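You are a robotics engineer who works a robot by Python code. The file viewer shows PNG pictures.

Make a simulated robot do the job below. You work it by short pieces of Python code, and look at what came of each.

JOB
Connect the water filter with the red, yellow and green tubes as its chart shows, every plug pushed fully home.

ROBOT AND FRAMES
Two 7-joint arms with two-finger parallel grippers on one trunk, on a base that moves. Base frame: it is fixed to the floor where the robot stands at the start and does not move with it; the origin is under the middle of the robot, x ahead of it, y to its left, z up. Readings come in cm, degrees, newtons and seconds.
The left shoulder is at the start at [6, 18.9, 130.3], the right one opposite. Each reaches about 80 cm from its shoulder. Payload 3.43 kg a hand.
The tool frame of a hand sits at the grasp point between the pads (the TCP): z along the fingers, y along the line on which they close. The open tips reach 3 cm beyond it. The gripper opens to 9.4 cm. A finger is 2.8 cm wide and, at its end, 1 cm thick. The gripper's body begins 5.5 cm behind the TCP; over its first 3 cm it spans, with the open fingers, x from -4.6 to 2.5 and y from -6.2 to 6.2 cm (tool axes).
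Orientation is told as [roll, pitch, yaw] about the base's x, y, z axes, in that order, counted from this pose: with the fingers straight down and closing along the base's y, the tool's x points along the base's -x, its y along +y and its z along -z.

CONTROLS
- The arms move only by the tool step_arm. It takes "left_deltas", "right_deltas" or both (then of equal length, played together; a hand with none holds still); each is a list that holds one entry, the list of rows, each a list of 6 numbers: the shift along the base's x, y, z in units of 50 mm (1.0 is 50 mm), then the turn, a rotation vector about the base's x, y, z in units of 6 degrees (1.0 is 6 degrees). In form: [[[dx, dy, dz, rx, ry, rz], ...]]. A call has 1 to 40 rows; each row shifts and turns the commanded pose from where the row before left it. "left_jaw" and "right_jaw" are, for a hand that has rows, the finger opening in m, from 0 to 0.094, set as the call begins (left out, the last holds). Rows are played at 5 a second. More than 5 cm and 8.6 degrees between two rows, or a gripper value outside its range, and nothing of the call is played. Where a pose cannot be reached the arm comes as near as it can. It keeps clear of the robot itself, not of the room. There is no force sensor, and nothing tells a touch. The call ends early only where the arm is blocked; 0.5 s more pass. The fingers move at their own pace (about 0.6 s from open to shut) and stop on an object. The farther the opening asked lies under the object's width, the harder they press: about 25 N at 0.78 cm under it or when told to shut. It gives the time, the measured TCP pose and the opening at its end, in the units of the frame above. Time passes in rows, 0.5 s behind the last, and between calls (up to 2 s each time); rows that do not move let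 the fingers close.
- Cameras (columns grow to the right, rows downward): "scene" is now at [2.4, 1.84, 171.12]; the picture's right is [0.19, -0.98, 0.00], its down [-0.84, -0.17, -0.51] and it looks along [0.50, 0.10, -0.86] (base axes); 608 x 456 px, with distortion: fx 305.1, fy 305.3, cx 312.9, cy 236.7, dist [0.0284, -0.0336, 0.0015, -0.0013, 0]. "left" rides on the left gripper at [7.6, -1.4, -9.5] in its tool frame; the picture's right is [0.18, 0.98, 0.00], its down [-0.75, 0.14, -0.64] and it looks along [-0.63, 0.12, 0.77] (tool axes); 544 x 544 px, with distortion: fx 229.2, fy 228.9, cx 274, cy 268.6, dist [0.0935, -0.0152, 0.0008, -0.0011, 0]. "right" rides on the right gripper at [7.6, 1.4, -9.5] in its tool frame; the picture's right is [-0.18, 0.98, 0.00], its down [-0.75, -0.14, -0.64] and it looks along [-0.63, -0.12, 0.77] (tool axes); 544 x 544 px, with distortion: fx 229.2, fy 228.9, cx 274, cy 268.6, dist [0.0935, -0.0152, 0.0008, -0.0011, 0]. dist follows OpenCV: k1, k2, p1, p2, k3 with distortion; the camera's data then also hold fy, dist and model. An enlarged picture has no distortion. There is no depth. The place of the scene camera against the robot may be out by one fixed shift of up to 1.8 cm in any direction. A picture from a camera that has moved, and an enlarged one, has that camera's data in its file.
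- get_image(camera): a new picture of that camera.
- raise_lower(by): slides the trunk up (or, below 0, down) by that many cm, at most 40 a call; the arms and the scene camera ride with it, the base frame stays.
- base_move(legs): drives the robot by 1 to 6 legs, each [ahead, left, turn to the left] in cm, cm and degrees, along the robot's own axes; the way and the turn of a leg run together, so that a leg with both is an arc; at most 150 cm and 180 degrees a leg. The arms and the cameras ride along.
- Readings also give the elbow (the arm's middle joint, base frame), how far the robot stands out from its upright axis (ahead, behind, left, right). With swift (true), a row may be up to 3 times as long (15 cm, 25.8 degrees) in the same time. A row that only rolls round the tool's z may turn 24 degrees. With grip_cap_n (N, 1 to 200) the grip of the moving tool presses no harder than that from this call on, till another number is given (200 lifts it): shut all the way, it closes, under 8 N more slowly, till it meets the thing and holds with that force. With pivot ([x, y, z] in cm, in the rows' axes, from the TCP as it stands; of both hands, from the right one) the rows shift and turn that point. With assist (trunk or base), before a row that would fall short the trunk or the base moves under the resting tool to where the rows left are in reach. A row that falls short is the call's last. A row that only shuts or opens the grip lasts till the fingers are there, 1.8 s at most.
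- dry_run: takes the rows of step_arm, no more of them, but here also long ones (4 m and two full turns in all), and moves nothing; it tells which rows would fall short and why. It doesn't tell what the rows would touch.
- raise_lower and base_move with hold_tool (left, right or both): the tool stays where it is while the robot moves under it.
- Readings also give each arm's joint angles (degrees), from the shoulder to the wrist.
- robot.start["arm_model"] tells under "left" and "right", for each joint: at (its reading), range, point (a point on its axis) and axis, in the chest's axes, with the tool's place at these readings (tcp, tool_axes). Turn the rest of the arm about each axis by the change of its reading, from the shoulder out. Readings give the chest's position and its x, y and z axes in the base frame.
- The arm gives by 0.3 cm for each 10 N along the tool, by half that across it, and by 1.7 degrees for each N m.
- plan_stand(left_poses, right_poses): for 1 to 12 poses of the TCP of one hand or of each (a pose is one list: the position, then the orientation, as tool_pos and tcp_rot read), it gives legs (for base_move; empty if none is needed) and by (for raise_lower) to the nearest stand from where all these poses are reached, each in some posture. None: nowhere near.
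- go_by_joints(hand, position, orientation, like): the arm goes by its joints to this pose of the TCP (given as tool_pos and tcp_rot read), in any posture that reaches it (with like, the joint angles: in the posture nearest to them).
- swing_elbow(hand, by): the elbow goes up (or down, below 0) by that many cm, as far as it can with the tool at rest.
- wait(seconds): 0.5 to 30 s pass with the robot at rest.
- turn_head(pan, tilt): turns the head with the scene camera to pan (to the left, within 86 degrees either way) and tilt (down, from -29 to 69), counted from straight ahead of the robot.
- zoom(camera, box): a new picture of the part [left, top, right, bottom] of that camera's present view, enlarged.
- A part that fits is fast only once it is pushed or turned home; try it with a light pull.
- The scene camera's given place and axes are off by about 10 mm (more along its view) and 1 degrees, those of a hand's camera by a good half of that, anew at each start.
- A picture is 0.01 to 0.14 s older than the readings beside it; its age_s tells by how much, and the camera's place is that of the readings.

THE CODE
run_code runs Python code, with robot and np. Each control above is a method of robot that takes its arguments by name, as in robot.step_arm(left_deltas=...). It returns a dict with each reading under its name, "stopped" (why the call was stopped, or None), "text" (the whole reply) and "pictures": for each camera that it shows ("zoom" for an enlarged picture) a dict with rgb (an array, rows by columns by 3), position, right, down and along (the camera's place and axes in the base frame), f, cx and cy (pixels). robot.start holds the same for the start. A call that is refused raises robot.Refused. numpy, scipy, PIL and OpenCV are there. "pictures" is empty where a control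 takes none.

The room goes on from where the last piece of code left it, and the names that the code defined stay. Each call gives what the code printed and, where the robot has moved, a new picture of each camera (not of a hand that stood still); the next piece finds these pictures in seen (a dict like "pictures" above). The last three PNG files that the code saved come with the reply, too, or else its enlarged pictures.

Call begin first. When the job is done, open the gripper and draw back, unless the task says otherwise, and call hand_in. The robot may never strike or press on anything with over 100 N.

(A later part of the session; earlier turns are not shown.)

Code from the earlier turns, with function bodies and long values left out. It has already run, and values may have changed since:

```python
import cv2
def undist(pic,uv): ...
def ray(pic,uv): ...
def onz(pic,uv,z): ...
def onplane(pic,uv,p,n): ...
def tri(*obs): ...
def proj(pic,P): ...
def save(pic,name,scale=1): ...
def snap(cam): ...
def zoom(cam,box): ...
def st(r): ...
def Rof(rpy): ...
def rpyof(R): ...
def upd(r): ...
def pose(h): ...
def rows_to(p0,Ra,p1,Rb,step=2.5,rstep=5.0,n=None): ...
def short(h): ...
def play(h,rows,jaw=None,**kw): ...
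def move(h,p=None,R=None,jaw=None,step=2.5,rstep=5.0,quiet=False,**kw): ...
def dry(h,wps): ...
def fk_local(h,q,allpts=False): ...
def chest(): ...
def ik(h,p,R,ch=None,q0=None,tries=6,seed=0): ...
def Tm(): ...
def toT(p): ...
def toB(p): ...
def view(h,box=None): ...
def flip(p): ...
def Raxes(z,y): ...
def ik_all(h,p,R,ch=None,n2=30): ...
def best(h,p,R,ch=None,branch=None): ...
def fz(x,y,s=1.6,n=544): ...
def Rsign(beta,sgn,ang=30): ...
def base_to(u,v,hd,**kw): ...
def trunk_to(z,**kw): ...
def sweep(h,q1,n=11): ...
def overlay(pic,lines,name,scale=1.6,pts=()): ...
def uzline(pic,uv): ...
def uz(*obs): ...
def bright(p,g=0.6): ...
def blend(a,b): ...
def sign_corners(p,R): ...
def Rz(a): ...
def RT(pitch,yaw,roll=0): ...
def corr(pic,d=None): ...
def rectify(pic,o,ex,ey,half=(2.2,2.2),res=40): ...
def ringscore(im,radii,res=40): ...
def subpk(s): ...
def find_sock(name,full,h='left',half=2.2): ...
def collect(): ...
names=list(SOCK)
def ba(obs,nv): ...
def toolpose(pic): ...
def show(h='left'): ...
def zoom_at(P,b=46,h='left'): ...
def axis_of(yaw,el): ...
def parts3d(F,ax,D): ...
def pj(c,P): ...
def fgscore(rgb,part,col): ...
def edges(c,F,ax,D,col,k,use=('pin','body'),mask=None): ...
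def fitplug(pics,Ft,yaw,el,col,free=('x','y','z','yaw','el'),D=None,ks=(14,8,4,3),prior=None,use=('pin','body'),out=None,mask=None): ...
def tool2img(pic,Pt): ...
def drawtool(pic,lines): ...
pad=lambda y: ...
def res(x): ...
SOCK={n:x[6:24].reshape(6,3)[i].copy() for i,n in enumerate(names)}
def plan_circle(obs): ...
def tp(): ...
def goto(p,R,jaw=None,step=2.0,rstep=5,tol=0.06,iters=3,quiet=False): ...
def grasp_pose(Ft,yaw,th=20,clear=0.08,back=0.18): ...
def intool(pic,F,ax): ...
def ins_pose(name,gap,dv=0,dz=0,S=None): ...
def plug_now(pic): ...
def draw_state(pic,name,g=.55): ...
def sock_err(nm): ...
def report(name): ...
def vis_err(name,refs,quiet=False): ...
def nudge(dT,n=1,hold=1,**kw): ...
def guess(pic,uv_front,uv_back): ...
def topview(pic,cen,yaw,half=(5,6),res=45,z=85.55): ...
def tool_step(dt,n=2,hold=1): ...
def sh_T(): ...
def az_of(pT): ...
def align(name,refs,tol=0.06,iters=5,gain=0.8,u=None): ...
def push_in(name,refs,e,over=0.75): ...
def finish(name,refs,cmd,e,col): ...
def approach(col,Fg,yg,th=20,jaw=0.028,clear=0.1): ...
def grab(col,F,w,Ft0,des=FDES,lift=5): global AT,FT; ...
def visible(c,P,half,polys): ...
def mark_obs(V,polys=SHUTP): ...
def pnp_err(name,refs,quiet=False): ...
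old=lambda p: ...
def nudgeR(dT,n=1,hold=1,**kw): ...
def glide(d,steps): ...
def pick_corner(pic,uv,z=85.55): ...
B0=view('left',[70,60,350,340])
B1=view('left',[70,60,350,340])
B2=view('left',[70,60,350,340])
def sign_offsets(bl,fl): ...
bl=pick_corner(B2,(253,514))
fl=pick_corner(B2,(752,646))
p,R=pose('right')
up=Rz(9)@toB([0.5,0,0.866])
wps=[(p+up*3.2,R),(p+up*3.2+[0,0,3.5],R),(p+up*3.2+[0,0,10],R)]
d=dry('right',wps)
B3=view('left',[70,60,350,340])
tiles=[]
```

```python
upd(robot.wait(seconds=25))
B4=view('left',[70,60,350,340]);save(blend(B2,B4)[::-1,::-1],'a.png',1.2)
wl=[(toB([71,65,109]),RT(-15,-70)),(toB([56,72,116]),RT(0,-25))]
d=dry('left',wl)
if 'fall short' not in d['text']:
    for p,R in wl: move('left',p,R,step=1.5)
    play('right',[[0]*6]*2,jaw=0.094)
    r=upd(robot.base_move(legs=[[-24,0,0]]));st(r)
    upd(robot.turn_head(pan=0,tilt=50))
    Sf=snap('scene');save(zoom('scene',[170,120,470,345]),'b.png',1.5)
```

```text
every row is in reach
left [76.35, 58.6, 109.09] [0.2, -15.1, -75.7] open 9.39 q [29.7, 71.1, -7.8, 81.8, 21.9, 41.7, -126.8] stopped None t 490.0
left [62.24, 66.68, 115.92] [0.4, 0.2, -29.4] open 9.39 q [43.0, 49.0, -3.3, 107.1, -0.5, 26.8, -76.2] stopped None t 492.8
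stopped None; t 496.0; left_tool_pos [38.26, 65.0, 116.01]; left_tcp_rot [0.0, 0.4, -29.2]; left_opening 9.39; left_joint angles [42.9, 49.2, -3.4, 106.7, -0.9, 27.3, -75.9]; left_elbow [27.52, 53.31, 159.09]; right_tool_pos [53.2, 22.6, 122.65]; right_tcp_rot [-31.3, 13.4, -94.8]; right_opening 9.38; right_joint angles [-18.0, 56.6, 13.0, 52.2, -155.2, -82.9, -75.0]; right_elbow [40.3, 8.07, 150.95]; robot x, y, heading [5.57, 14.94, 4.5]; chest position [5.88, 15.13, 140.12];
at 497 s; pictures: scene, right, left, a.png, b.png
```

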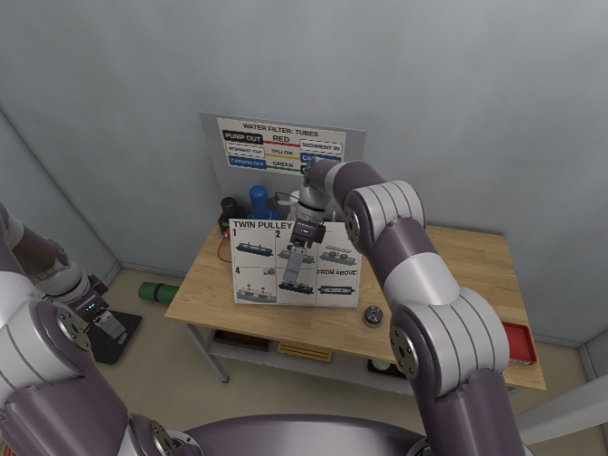

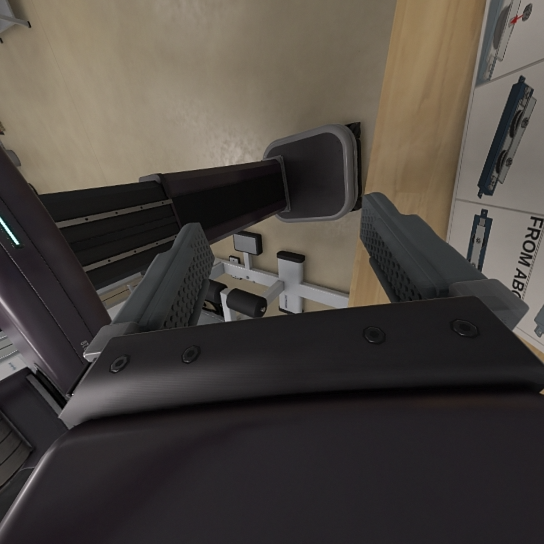

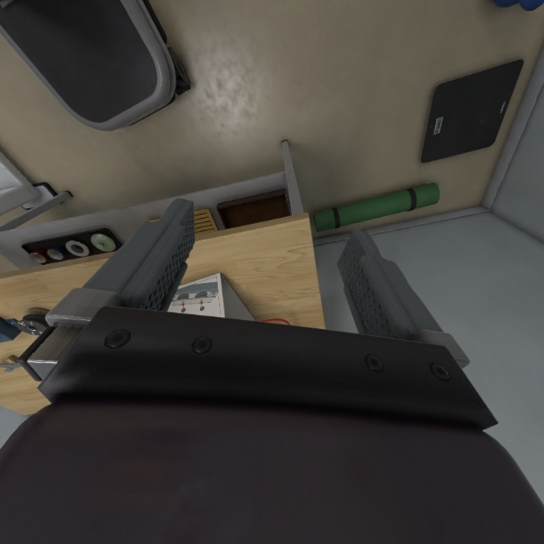

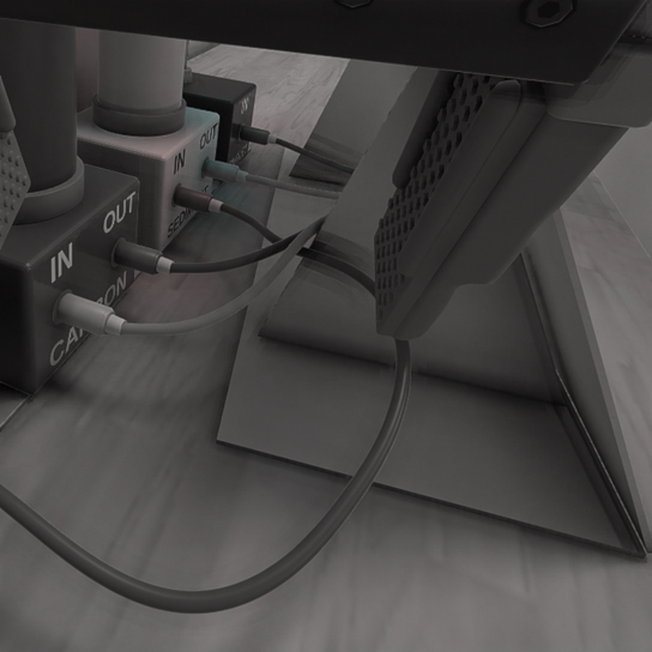

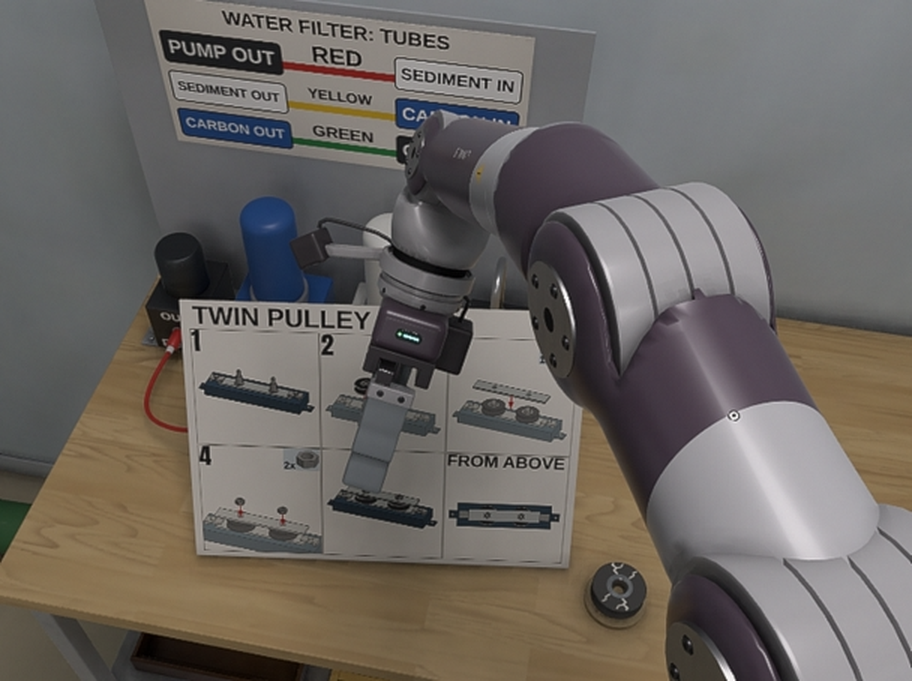

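Request:
hand_in()

```text
Handed in.
```

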